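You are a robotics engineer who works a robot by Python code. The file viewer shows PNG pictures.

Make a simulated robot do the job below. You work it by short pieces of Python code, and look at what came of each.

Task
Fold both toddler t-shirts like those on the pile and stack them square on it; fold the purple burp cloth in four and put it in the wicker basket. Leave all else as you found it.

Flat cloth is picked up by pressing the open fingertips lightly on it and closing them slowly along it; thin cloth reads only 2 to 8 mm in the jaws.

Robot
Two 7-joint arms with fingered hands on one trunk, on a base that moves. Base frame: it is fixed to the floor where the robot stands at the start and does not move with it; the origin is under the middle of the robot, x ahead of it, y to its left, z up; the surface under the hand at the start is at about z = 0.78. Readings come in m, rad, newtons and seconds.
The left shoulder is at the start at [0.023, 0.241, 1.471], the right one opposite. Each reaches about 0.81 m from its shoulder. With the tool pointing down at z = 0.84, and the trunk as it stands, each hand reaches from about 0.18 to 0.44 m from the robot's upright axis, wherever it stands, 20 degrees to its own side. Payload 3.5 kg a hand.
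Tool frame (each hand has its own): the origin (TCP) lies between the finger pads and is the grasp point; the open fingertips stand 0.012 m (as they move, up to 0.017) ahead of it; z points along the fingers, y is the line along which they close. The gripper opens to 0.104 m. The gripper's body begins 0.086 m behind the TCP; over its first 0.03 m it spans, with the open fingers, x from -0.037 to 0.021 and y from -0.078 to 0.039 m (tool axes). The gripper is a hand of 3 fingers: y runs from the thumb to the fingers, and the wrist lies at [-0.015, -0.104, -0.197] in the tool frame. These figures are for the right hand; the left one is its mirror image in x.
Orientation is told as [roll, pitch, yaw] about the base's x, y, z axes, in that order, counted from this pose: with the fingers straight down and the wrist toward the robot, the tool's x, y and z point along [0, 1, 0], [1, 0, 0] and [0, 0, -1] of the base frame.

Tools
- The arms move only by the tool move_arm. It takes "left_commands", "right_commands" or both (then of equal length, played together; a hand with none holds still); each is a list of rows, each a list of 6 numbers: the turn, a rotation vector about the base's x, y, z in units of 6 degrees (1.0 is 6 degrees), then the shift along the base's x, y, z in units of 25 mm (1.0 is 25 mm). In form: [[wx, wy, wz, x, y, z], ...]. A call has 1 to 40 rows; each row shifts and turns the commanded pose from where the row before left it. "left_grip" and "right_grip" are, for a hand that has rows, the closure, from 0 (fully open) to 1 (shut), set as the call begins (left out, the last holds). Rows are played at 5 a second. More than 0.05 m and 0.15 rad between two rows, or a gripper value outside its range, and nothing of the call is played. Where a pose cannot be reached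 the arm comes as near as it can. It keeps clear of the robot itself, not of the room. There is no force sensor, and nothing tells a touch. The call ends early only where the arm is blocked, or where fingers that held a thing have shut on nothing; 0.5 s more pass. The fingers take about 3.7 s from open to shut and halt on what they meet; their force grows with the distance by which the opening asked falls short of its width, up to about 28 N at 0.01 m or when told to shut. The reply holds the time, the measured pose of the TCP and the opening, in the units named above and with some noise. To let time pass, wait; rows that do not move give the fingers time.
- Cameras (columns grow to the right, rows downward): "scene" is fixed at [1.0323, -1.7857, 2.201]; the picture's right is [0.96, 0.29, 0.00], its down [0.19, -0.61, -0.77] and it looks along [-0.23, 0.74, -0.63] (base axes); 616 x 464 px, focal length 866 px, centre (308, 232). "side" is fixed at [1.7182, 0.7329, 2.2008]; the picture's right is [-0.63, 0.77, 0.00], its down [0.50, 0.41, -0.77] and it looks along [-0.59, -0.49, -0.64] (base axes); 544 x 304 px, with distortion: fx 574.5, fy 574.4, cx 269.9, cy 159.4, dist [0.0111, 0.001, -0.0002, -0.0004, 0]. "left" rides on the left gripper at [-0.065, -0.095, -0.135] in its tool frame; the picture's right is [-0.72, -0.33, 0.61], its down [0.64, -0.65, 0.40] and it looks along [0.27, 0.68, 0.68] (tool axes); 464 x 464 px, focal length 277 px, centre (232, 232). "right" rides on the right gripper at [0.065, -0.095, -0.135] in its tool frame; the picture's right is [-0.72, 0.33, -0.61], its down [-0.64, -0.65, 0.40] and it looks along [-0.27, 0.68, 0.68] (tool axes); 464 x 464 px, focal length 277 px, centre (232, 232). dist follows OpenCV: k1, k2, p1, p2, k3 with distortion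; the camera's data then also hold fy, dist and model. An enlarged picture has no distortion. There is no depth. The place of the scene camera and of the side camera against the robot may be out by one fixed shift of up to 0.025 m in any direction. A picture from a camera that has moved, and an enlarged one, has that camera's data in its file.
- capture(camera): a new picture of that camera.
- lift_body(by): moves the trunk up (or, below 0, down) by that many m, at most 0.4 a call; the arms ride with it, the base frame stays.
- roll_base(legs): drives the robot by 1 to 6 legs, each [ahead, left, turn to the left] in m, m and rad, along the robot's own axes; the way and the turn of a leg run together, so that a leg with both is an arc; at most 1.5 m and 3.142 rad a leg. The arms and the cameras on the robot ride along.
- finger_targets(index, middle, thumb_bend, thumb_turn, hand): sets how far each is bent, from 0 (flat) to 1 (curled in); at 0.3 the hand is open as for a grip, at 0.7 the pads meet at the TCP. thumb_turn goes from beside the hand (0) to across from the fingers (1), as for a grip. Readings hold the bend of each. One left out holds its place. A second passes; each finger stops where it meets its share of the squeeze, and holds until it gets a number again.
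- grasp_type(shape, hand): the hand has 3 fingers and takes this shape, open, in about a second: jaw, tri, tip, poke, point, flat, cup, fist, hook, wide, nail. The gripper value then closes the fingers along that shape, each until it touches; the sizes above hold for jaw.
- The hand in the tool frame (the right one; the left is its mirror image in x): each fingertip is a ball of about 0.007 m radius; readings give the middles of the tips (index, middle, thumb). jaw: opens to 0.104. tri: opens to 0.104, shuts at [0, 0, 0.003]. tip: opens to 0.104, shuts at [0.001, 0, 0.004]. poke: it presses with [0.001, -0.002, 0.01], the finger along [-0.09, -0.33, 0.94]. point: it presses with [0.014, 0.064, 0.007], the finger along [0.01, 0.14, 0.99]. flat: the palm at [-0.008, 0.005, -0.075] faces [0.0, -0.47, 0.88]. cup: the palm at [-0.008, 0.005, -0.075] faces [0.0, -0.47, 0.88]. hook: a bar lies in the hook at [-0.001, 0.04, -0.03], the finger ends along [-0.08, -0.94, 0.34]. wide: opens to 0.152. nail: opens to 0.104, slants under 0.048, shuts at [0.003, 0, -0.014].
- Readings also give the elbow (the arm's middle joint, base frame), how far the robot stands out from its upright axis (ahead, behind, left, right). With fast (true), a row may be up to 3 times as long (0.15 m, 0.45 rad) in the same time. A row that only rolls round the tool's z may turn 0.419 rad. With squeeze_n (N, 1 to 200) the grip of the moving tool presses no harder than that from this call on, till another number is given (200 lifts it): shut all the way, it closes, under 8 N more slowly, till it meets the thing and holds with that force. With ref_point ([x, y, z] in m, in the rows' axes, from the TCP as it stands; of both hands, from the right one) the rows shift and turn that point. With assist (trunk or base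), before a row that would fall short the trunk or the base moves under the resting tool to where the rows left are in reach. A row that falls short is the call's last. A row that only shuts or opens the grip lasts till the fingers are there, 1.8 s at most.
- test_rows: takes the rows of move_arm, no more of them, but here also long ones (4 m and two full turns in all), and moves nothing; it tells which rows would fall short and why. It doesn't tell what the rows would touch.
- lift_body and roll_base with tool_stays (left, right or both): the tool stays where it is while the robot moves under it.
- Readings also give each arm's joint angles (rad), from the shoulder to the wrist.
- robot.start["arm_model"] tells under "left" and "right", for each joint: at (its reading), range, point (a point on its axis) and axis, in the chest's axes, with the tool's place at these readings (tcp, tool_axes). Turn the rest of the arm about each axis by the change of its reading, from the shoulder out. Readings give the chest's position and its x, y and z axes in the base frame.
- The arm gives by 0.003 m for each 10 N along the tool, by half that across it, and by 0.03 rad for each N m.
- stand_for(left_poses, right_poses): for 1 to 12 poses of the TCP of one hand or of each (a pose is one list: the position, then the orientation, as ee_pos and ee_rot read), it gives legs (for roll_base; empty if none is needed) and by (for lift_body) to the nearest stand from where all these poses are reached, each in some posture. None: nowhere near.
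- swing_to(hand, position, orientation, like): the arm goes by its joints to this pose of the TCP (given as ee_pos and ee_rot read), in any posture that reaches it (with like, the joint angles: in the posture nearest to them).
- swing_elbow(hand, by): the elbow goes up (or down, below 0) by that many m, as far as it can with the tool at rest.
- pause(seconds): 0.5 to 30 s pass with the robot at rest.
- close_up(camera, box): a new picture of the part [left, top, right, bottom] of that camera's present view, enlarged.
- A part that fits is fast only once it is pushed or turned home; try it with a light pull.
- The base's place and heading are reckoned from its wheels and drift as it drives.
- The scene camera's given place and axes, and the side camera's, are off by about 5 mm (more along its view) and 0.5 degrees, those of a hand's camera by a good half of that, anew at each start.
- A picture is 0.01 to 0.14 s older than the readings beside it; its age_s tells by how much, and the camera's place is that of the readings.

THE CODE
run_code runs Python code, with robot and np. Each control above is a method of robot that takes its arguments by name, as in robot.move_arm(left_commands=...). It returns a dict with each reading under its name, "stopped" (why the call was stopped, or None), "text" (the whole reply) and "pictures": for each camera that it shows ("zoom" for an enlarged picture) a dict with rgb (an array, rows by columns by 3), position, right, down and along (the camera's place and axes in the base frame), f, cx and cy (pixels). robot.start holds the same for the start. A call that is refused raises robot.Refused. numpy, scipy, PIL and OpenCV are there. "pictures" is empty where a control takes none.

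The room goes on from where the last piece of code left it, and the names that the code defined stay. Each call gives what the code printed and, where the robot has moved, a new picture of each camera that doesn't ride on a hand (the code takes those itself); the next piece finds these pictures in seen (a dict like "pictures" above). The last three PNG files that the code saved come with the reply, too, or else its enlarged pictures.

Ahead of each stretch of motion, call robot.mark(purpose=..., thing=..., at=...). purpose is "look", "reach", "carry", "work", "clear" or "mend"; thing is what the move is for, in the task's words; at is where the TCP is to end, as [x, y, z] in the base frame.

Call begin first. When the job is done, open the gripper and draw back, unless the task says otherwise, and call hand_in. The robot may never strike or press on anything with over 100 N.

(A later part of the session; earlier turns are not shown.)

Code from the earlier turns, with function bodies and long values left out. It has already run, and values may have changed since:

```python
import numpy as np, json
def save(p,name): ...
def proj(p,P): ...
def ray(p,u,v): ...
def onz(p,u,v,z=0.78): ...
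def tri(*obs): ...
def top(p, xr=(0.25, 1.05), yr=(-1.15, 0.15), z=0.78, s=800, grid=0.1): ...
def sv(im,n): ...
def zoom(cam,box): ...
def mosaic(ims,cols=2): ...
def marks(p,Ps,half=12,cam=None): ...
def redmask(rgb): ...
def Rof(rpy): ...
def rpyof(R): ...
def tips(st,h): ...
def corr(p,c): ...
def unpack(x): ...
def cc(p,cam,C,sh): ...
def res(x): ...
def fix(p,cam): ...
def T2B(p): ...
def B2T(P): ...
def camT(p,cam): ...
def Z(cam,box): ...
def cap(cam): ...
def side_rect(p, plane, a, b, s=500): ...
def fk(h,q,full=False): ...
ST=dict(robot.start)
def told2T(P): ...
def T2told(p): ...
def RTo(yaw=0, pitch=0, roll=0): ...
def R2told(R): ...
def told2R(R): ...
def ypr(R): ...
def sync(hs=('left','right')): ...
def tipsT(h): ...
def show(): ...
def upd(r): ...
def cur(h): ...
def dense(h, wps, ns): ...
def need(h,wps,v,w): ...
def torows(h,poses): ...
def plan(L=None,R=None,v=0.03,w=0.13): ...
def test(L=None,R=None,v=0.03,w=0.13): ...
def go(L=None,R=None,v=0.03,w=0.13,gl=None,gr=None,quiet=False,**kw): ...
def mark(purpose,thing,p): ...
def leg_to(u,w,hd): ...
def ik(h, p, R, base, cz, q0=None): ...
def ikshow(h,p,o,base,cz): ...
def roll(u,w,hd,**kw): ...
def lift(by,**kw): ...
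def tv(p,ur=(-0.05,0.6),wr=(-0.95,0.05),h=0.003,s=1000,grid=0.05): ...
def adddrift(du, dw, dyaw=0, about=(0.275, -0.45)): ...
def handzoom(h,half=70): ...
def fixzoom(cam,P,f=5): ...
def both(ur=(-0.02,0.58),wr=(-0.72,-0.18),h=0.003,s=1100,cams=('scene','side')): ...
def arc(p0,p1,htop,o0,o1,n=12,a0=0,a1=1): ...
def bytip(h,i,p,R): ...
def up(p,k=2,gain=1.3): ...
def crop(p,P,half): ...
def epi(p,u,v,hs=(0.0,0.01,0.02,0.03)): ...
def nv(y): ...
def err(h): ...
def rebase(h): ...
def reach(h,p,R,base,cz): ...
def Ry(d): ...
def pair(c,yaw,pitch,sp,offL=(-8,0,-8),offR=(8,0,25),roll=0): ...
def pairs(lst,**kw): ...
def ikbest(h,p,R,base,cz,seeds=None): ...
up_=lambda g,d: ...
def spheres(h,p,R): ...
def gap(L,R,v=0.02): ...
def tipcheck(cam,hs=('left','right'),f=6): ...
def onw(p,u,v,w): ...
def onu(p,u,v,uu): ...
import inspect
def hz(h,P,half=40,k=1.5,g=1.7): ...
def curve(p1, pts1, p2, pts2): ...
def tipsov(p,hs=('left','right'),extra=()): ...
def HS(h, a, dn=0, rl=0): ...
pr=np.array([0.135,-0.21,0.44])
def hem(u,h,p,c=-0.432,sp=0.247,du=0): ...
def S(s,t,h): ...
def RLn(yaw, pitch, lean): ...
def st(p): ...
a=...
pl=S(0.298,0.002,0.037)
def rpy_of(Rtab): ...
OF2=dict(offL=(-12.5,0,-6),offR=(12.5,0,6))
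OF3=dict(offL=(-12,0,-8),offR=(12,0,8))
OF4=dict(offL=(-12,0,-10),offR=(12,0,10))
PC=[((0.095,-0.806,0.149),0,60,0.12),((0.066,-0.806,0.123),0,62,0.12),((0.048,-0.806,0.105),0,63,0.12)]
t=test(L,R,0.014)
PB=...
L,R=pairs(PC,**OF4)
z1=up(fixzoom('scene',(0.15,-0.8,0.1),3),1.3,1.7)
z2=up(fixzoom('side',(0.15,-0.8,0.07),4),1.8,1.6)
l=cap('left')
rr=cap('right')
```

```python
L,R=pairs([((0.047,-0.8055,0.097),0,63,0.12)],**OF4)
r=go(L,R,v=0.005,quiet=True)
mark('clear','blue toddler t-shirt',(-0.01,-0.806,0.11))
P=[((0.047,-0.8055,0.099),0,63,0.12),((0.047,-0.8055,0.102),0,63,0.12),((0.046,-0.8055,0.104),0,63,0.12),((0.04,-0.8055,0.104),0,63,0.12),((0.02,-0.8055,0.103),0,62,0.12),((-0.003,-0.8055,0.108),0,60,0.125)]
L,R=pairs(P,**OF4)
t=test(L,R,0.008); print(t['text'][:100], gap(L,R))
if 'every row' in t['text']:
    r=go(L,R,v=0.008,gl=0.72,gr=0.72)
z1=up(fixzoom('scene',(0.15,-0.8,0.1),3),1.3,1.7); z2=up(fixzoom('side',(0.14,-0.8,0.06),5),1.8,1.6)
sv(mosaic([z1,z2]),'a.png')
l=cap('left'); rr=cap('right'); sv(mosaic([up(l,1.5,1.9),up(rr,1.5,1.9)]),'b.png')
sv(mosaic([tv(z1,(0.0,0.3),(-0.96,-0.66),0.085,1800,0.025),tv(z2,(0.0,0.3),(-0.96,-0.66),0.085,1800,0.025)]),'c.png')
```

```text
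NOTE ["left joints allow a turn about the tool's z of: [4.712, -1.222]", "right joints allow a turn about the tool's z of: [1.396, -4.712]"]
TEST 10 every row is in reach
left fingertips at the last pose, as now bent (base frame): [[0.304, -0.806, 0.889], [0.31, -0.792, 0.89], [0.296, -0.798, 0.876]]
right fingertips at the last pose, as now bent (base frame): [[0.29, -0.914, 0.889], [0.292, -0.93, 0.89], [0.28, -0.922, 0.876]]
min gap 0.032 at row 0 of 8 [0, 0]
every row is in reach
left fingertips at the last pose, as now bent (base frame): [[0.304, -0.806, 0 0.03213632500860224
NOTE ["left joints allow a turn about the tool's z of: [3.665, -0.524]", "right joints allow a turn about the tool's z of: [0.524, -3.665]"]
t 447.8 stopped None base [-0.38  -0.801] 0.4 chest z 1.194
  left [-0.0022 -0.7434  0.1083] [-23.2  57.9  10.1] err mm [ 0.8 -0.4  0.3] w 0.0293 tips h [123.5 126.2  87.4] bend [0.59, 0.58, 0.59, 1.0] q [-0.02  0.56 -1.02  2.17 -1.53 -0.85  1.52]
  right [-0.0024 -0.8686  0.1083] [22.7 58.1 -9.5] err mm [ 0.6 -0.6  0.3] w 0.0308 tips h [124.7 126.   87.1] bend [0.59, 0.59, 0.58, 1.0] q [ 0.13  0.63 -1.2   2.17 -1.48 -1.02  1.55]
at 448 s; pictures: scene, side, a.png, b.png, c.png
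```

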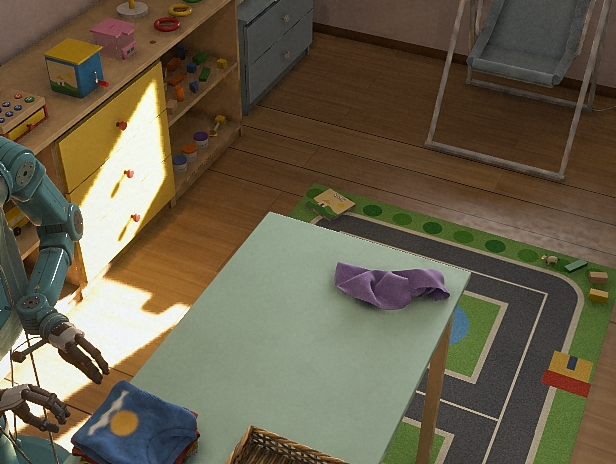

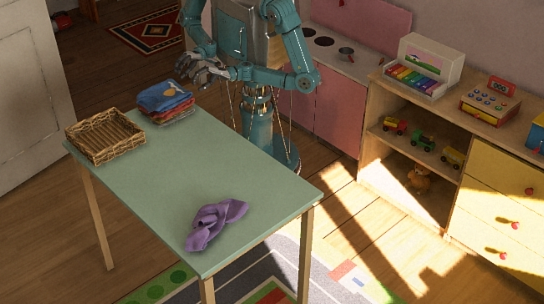

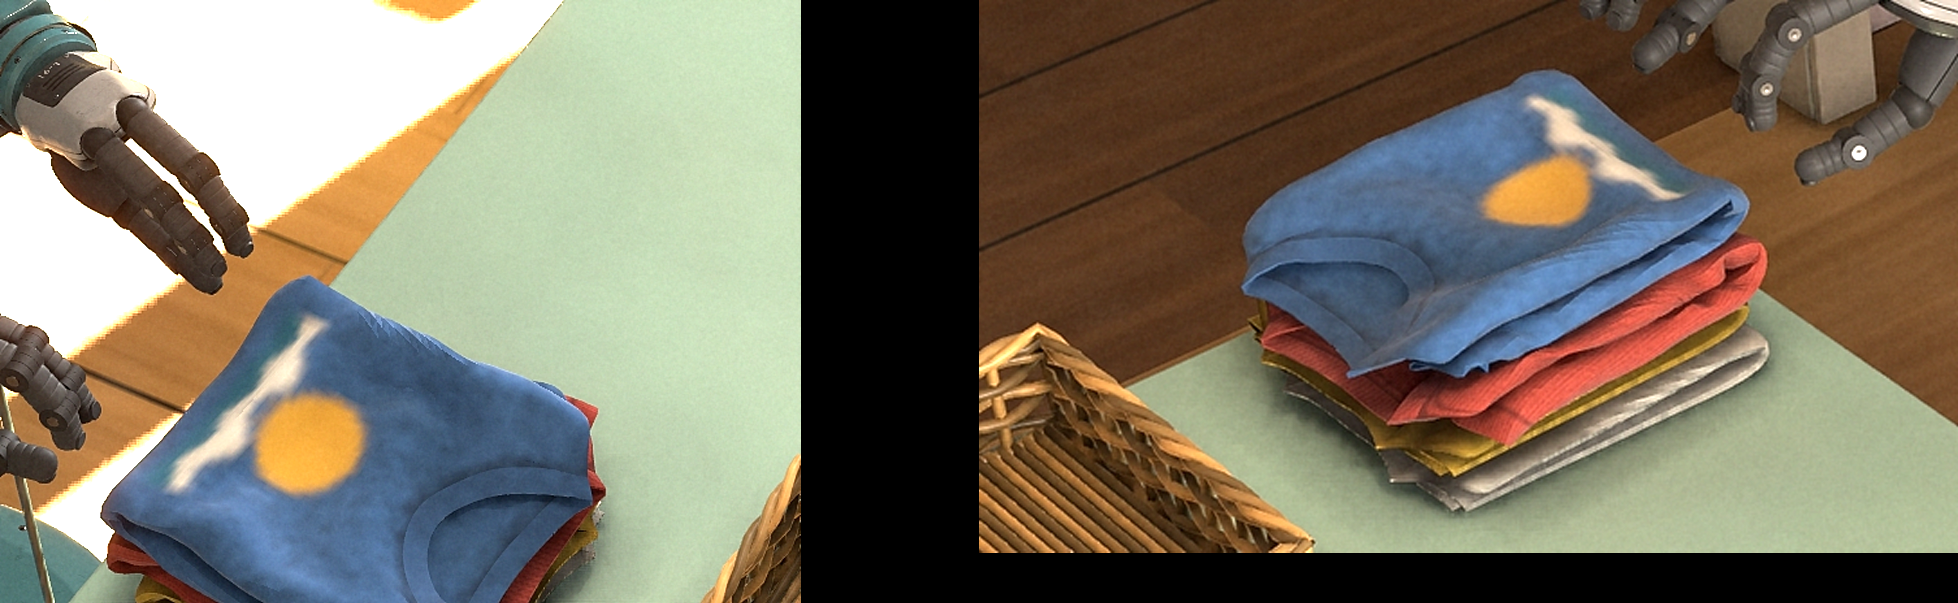

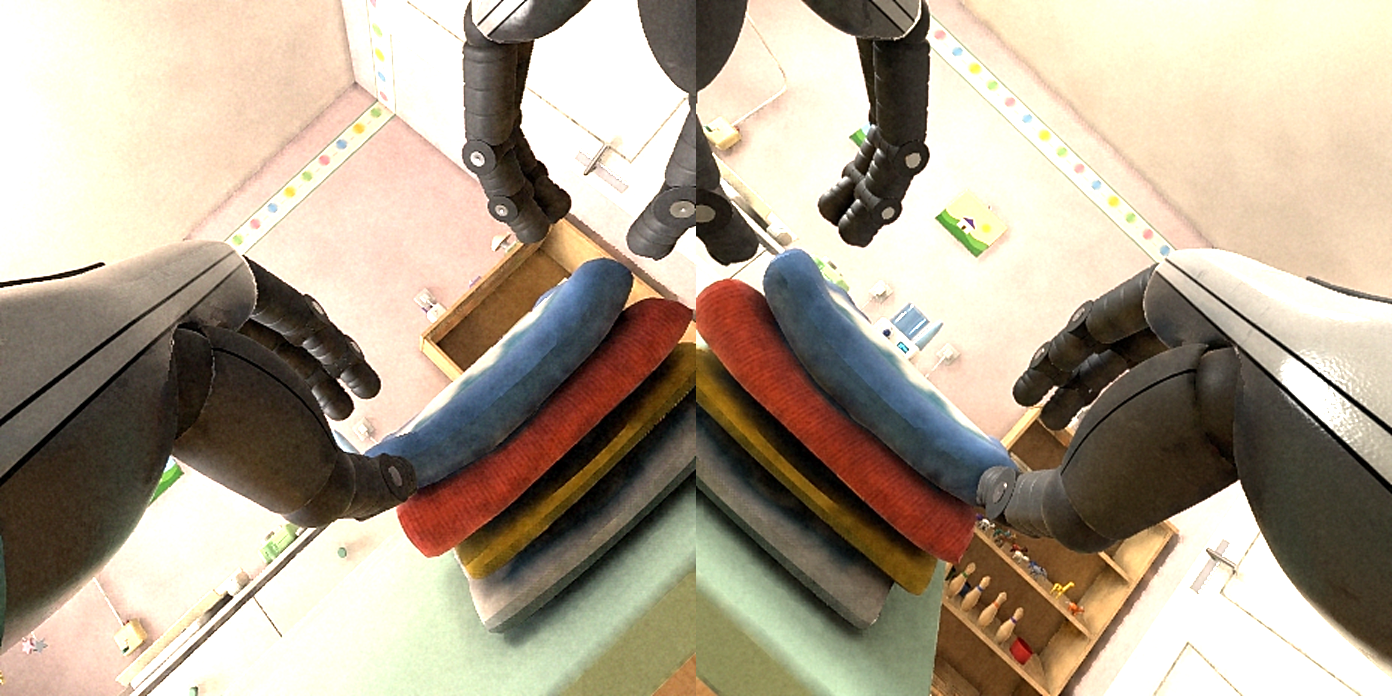

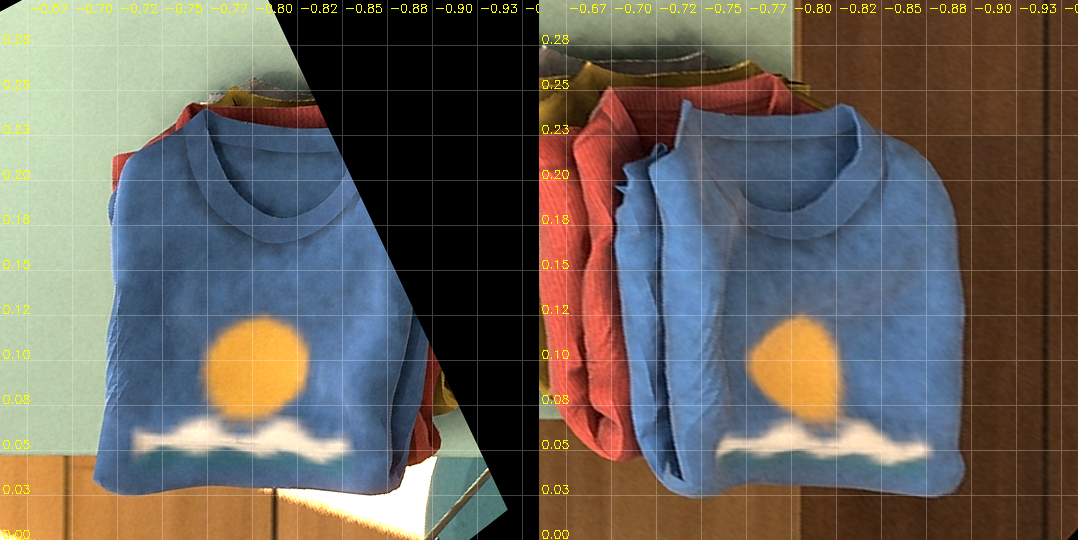

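```python
z3=up(fixzoom('scene',(0.39,-0.15,0.02),4.5),2,1.7); z4=up(fixzoom('side',(0.39,-0.15,0.02),4.5),2.4,1.6)
sv(z3['rgb'],'a.png'); sv(z4['rgb'],'b.png')
sv(mosaic([tv(z3,(0.22,0.57),(-0.3,0.0),0.01,2000,0.025),tv(z4,(0.22,0.57),(-0.3,0.0),0.01,2000,0.025)]),'c.png')
```

```text
at 448 s; pictures: a.png, b.png, c.png
```

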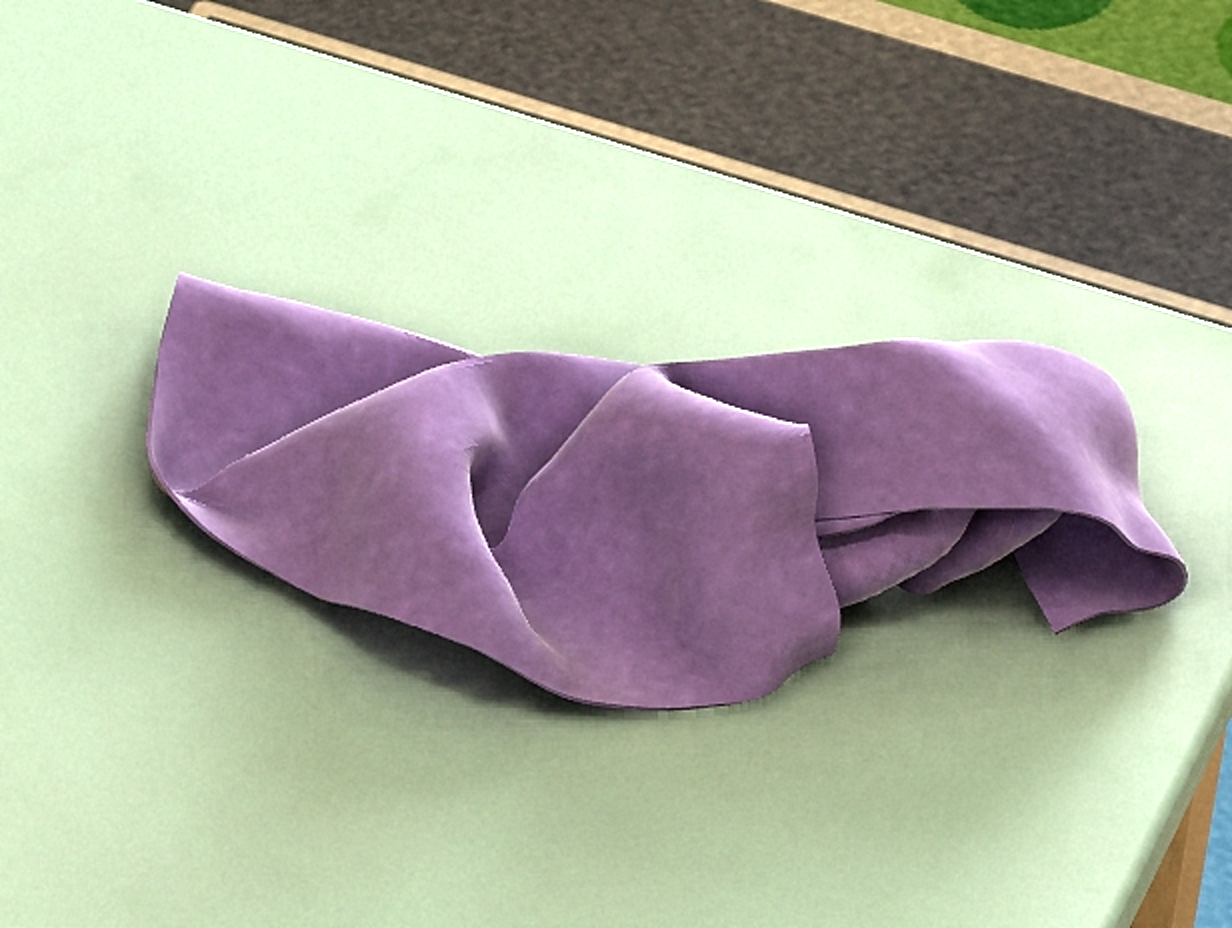

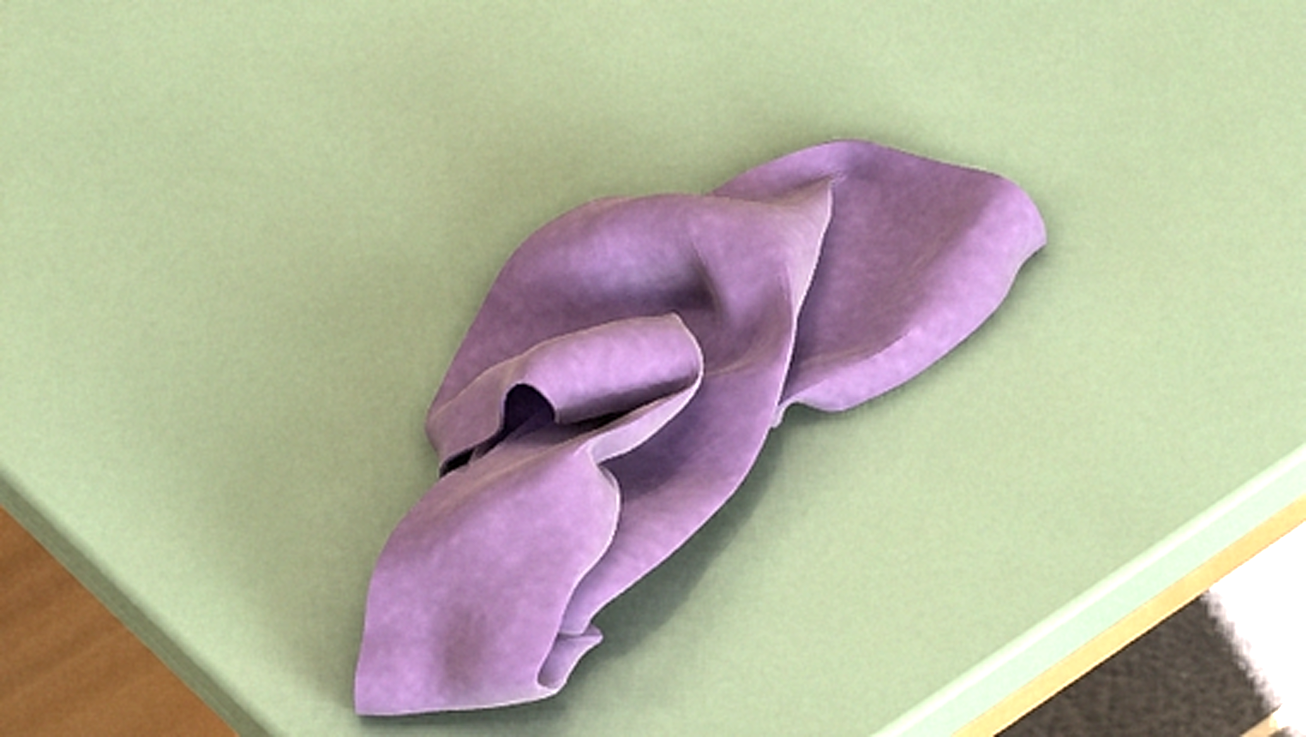

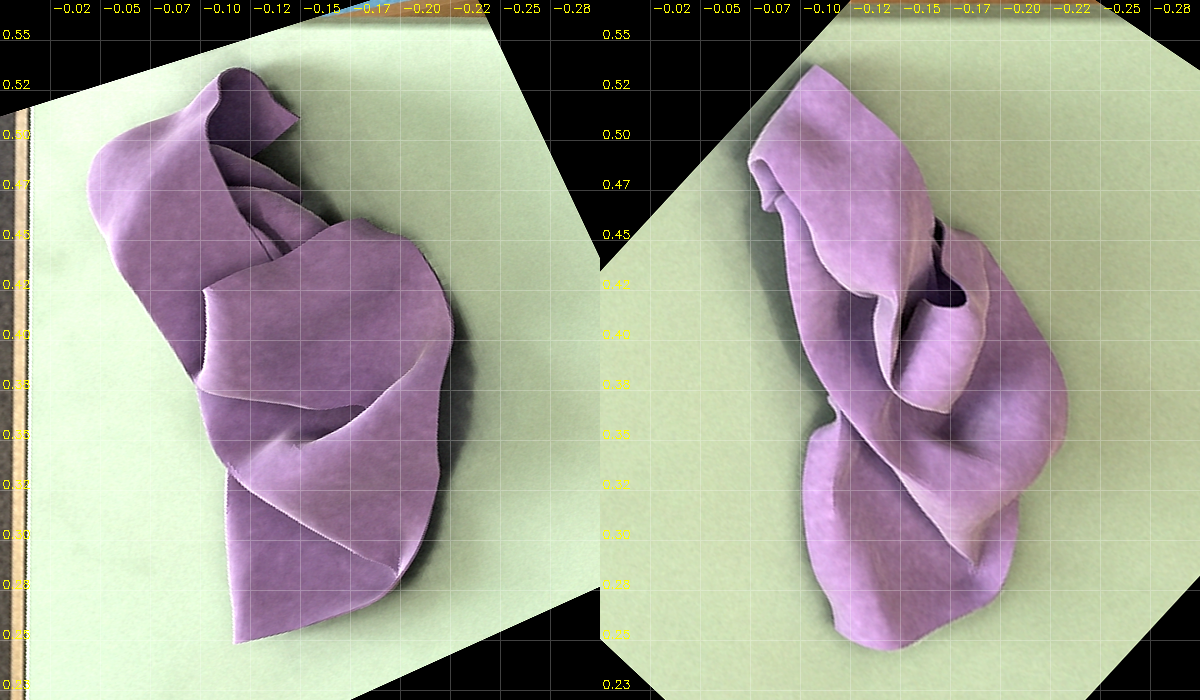

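```python
mark('reach','purple burp cloth',(0.17,-0.15,0.15))
lift(0.14); sync()
bw=-0.801
L=[(np.array([0.0,bw+0.12,0.17]),RTo(-20,10,0))]
R=[(np.array([0.0,bw-0.12,0.17]),RTo(20,10,0))]
t=test(L,R,0.025); print(t['text'][:300].split('left fingertips')[0], gap(L,R))
if 'every row' in t['text']:
    r=go(L,R,v=0.025,w=0.14,gl=0.68,gr=0.68,quiet=True)
    roll(-0.225,-0.16,0); sync()
    l=cap('left'); rr=cap('right')
    def hzb(h,pts,k=2,g=1.6,m=12):
        p=cap(h); uv=proj(p,np.array(pts,float)); c=(uv.min(0)+uv.max(0))/2; half=min((uv.max(0)-uv.min(0)).max()/2+m,232)
        c=np.clip(c,half,464-half); return up(Z(h,[c[0]-half,c[1]-half,c[0]+half,c[1]+half]),k,g)
    pts=[(0.24,-0.09,0),(0.26,-0.22,0),(0.53,-0.07,0.04),(0.5,-0.23,0.04)]
    zl=hzb('left',pts); zr=hzb('right',pts)
    sv(zl['rgb'],'a.png'); sv(zr['rgb'],'b.png')
    sv(mosaic([tipcheck('scene',('left',)),tipcheck('side',('left',))]),'c.png')
```

```text
t 450.0 stopped None base [-0.38  -0.801] 0.4 chest z 1.3342
  left [-0.0026 -0.7439  0.2476] [-23.2  57.9  10.1] err mm [0. 0. 0.] w 0.0293 tips h [262.8 265.5 226.7] bend [0.59, 0.58, 0.59, 1.0] q [-0.22  0.4  -0.78  2.11 -1.55 -0.59  1.49]
  right [-0.0025 -0.8687  0.248 ] [22.6 58.1 -9.5] err mm [0. 0. 0.] w 0.0308 tips h [264.4 265.7 227.7] bend [0.59, 0.59, 0.58, 1.0] q [-0.17  0.46 -0.84  2.12 -1.52 -0.67  1.51]
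TEST 7 every row is in reach
left fingertips at the last pose, as now bent (base frame): [[0.327, -0.752, 0.949], [0.336, -0.737, 0.95], [0.291, -0.726, 0.943]]
right fingertips at the last pose, as now bent (base frame): [[0.299, -0.963, 0.949], [0.302, -0.98, 0.95], [0.258, -0.978, 0.943]]
min gap 0.056 at row 0 of 7 [0, 0]
every row is in reach
 0.055534861684419005
NOTE ["left joints allow a turn about the tool's z of: [4.887, -1.396]", "right joints allow a turn about the tool's z of: [1.396, -4.887]"]
t 455.7 stopped None base [-0.228 -0.158] -0.0 chest z 1.3341
  left [ 0.1541 -0.0365  0.1705] [-20.3  10.   -0.1] err mm [0. 0. 0.] w 0.0323 tips h [170.5 170.  163.1] bend [0.57, 0.57, 0.58, 1.0] q [ 0.19  0.65 -0.78  2.23  0.07 -1.13  0.69]
  right [ 0.1532 -0.2765  0.1707] [20.1  9.8 -0.2] err mm [0. 0. 0.] w 0.0337 tips h [170.8 170.6 163.5] bend [0.57, 0.57, 0.57, 1.0] q [ 0.23  0.65 -0.83  2.22  0.05 -1.16  0.73]
at 456 s; pictures: scene, side, a.png, b.png, c.png
```

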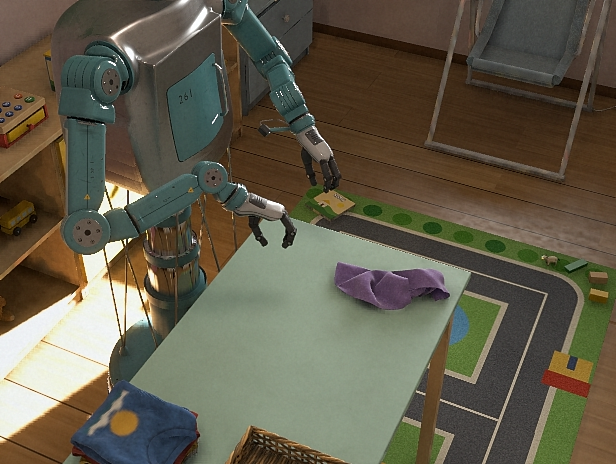

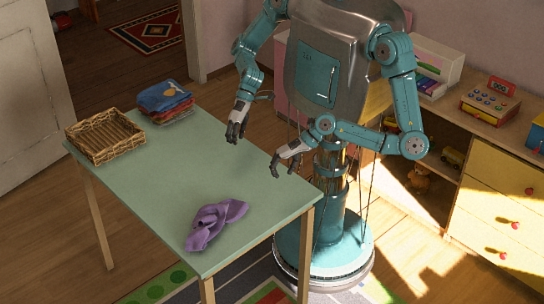

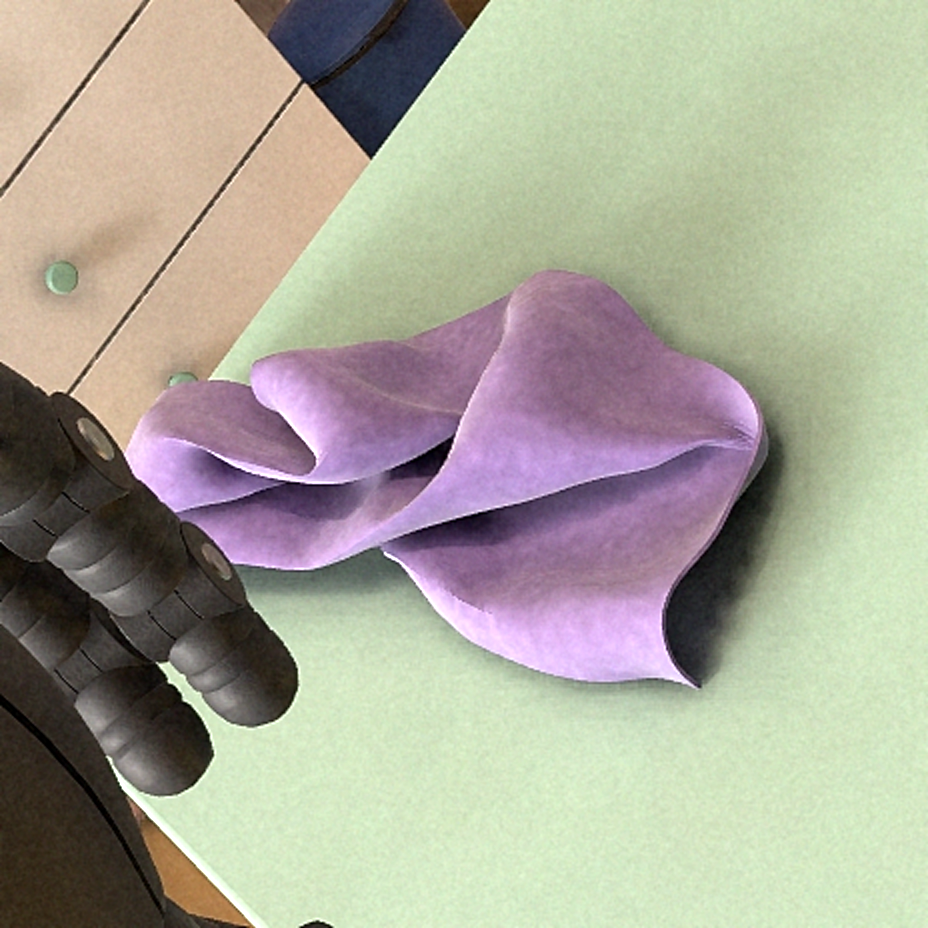

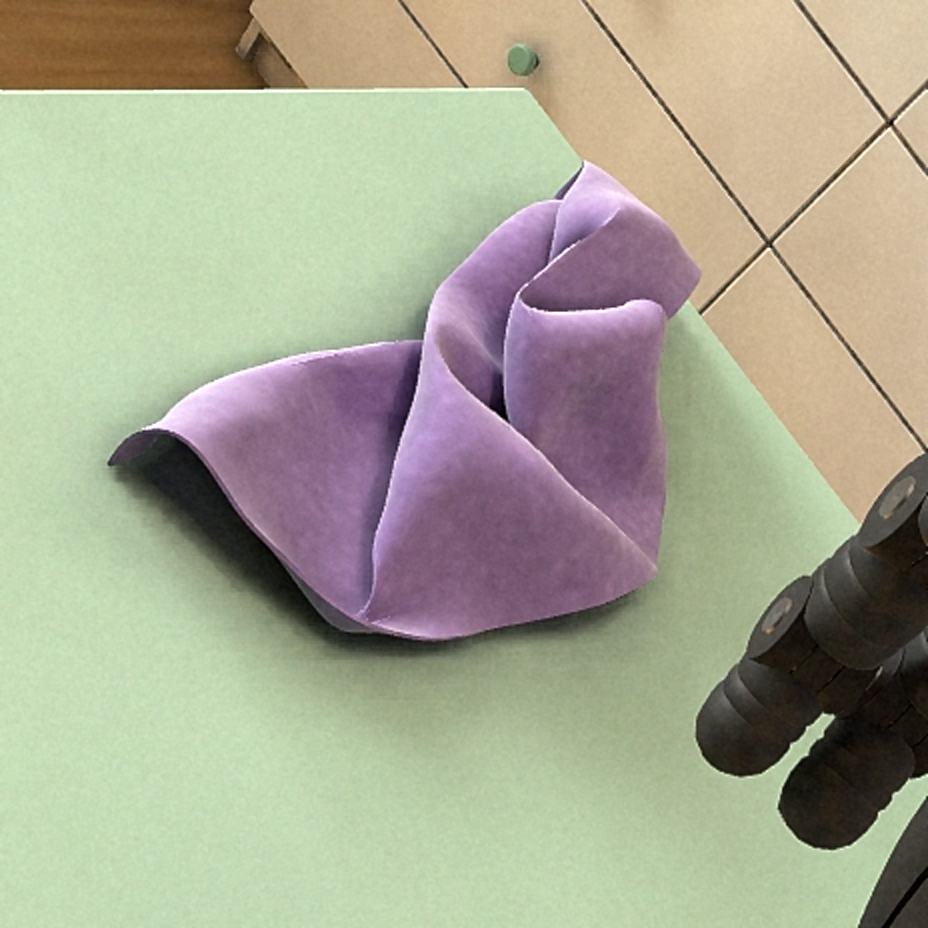

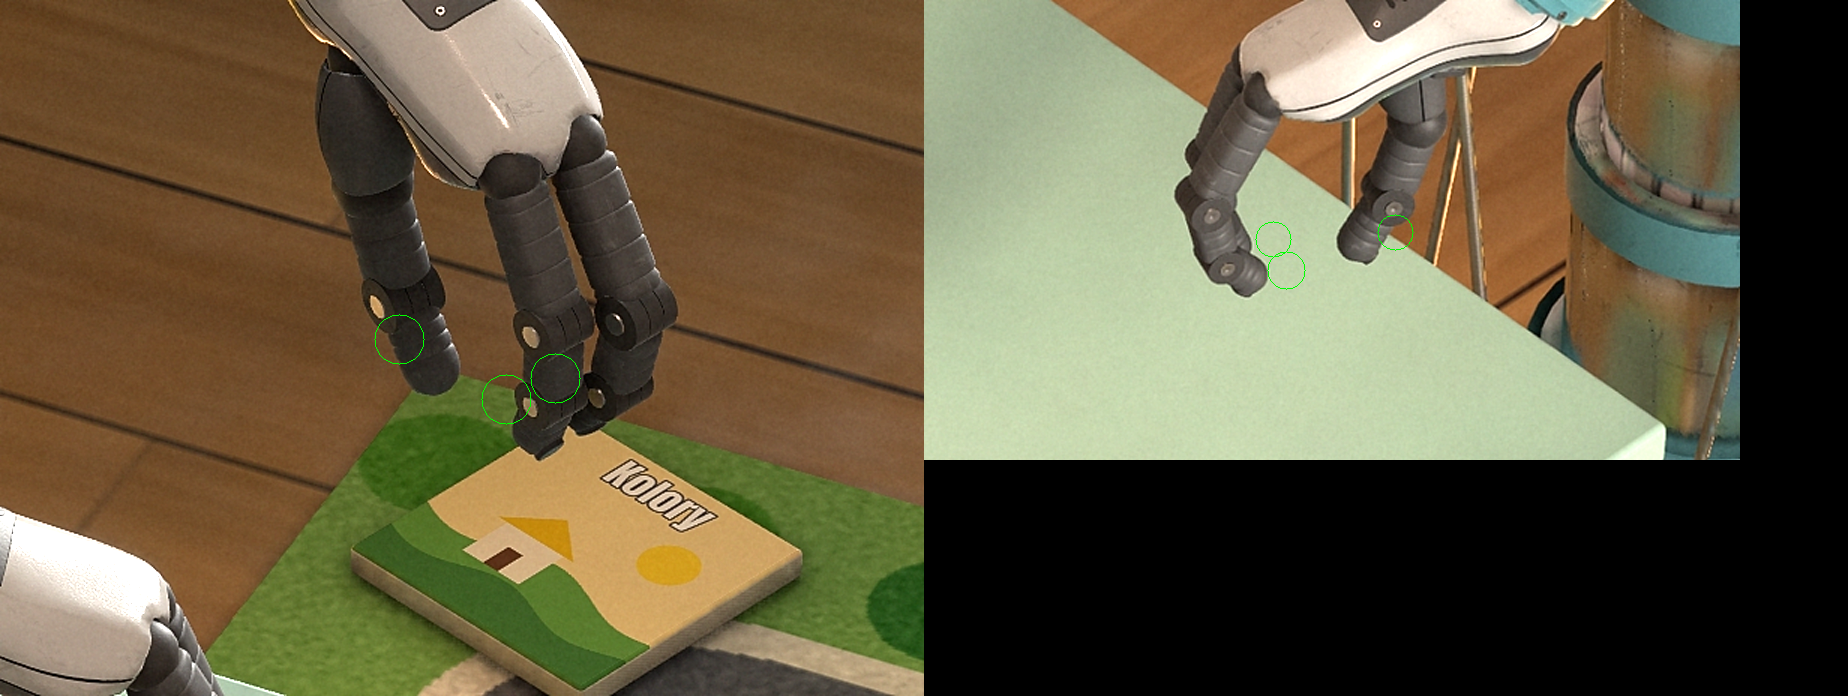

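```python
P_=told2T(ST['left_ee_pos']); a1=up(fixzoom('scene',P_,6),1.5,1.6); a2=up(fixzoom('side',P_,6),1.5,1.6)
X,e=tri((a1,434,369),(a2,1358-924,241)); print(X-tipsT('left')[2],e)
X1,e=tri((zl,701,686),(zr,107,465)); print('corner by hands',X1,e)
print('corner by side',epi(z4,1046,243,(0.002,0.005)), 'table corner',onz(zr,527,88,0.0))
dd=(X-tipsT('left')[2]); adddrift(dd[0],dd[1]); sync()
zl=hzb('left',pts); zr=hzb('right',pts)
sv(zl['rgb'],'a.png'); sv(zr['rgb'],'b.png')
l=cap('left'); rr=cap('right')
sv(mosaic([tv(l,(0.15,0.6),(-0.35,0.05),0.0,1500,0.025),tv(rr,(0.15,0.6),(-0.35,0.05),0.0,1500,0.025)]),'c.png')
```

```text
[ 0.01322169 -0.00660644 -0.0009546 ] [np.float64(0.00048118694247730544), np.float64(0.00048118694247740985)]
corner by hands [ 0.23587272 -0.11602353  0.00434618] [np.float64(0.0008897706219099406), np.float64(0.0008897706219098613)]
corner by side [[ 0.2503 -0.1236  0.002 ]
 [ 0.2522 -0.1213  0.005 ]] table corner [0.54080724 0.01599473 0.        ]
at 456 s; pictures: a.png, b.png, c.png
```

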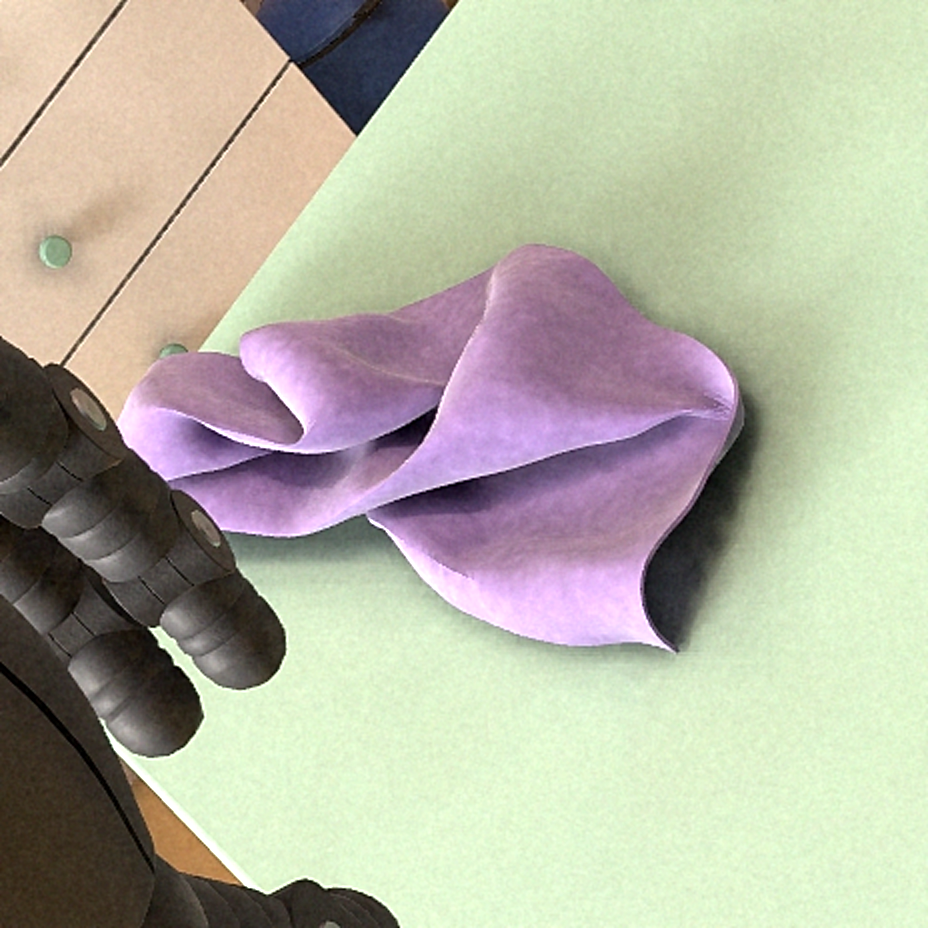

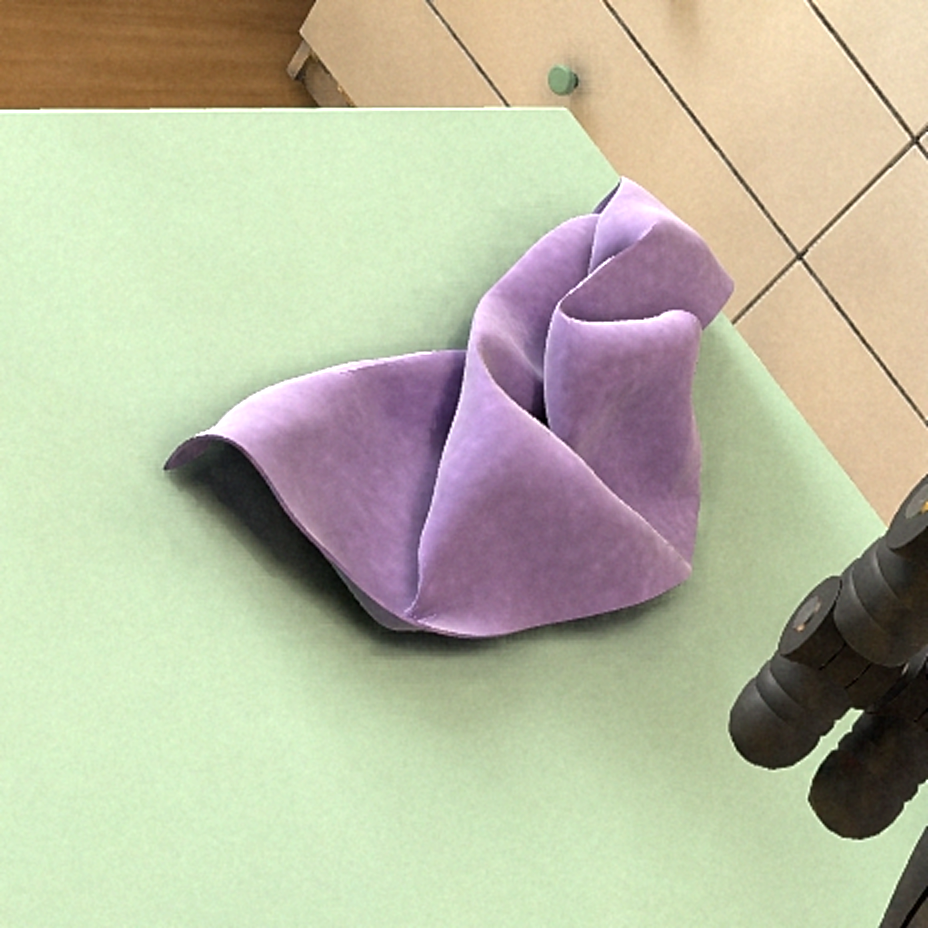

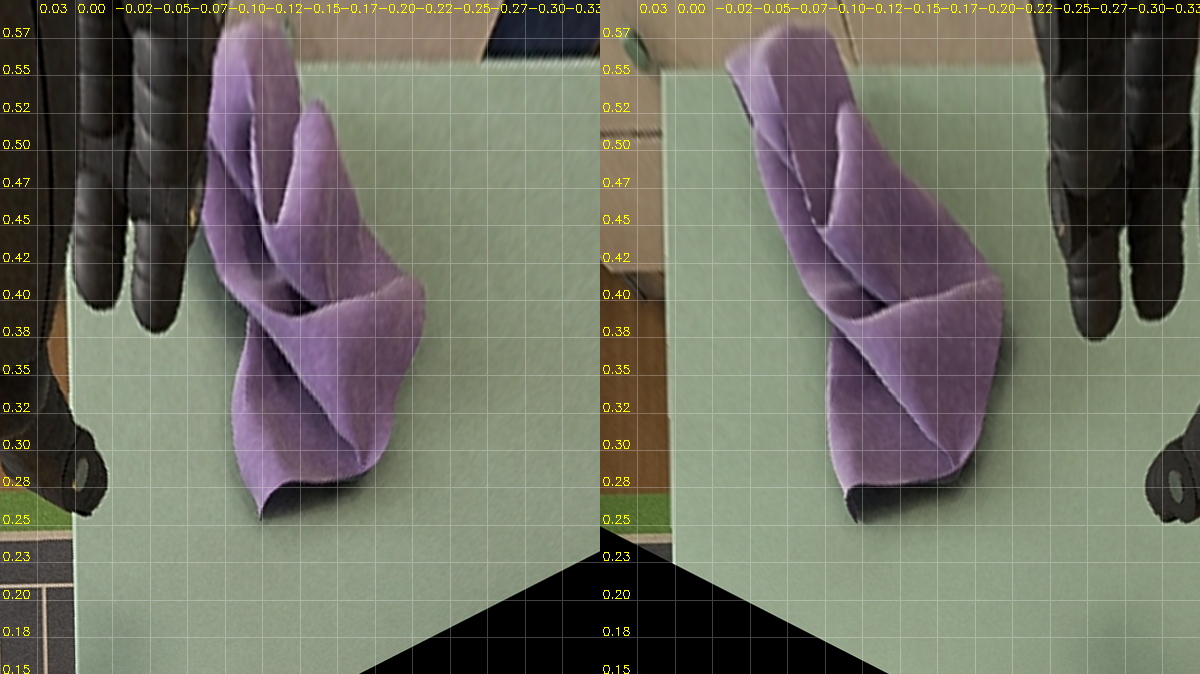

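```python
show()
a=both((-0.02,0.58),(0.02,-0.93),0.0,1000)
print(a.shape)
sv(a,'a.png')
pl=cap('left'); pr=cap('right')
sv(np.hstack([up(pl,2,1.0)['rgb'],up(pr,2,1.0)['rgb']]),'b.png')
import inspect
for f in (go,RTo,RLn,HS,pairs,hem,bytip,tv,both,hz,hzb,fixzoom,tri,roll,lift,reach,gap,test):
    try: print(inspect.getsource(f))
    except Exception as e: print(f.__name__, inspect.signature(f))
```

```text
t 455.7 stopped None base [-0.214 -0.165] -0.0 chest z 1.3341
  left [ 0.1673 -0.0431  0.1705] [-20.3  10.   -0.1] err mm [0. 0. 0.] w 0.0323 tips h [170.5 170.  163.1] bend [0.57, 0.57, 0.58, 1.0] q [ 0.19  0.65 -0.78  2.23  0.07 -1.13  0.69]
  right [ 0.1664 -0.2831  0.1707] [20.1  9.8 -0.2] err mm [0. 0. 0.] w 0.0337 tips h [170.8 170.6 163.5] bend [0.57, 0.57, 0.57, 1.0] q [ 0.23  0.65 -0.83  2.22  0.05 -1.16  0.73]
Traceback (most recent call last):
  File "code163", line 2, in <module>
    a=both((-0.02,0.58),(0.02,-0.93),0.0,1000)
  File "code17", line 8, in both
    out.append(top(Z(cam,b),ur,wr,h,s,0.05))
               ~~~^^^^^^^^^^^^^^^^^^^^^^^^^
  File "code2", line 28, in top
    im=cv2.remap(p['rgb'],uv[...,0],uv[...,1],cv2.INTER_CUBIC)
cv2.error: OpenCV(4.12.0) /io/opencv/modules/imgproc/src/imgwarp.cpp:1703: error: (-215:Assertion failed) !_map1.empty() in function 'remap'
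at 456 s; pictures: 978_zoom.png
```

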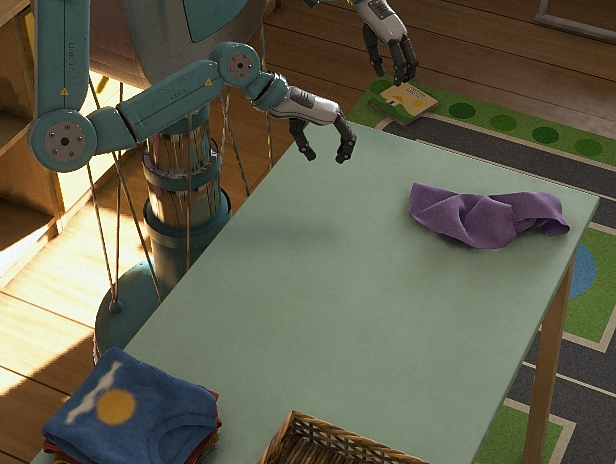

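```python
a=both((0.18,0.58),(-0.33,0.02),0.01,1800)
sv(a,'a.png')
box=[[0.24,-0.06,0.0],[0.54,-0.06,0],[0.24,-0.25,0],[0.54,-0.25,0]]
zl=hzb('left',box,1.8,1.6); zr=hzb('right',box,1.8,1.6)
sv(mosaic([zl,zr]),'b.png')
s1=up(fixzoom('scene',np.array([0.39,-0.15,0.01]),5.5),1.6,1.5); s2=up(fixzoom('side',np.array([0.39,-0.15,0.01]),4),1.8,1.5)
sv(mosaic([s1,s2]),'c.png')
print(OF2,OF3,OF4)
```

```text
{'offL': (-12.5, 0, -6), 'offR': (12.5, 0, 6)} {'offL': (-12, 0, -8), 'offR': (12, 0, 8)} {'offL': (-12, 0, -10), 'offR': (12, 0, 10)}
at 456 s; pictures: a.png, b.png, c.png
```

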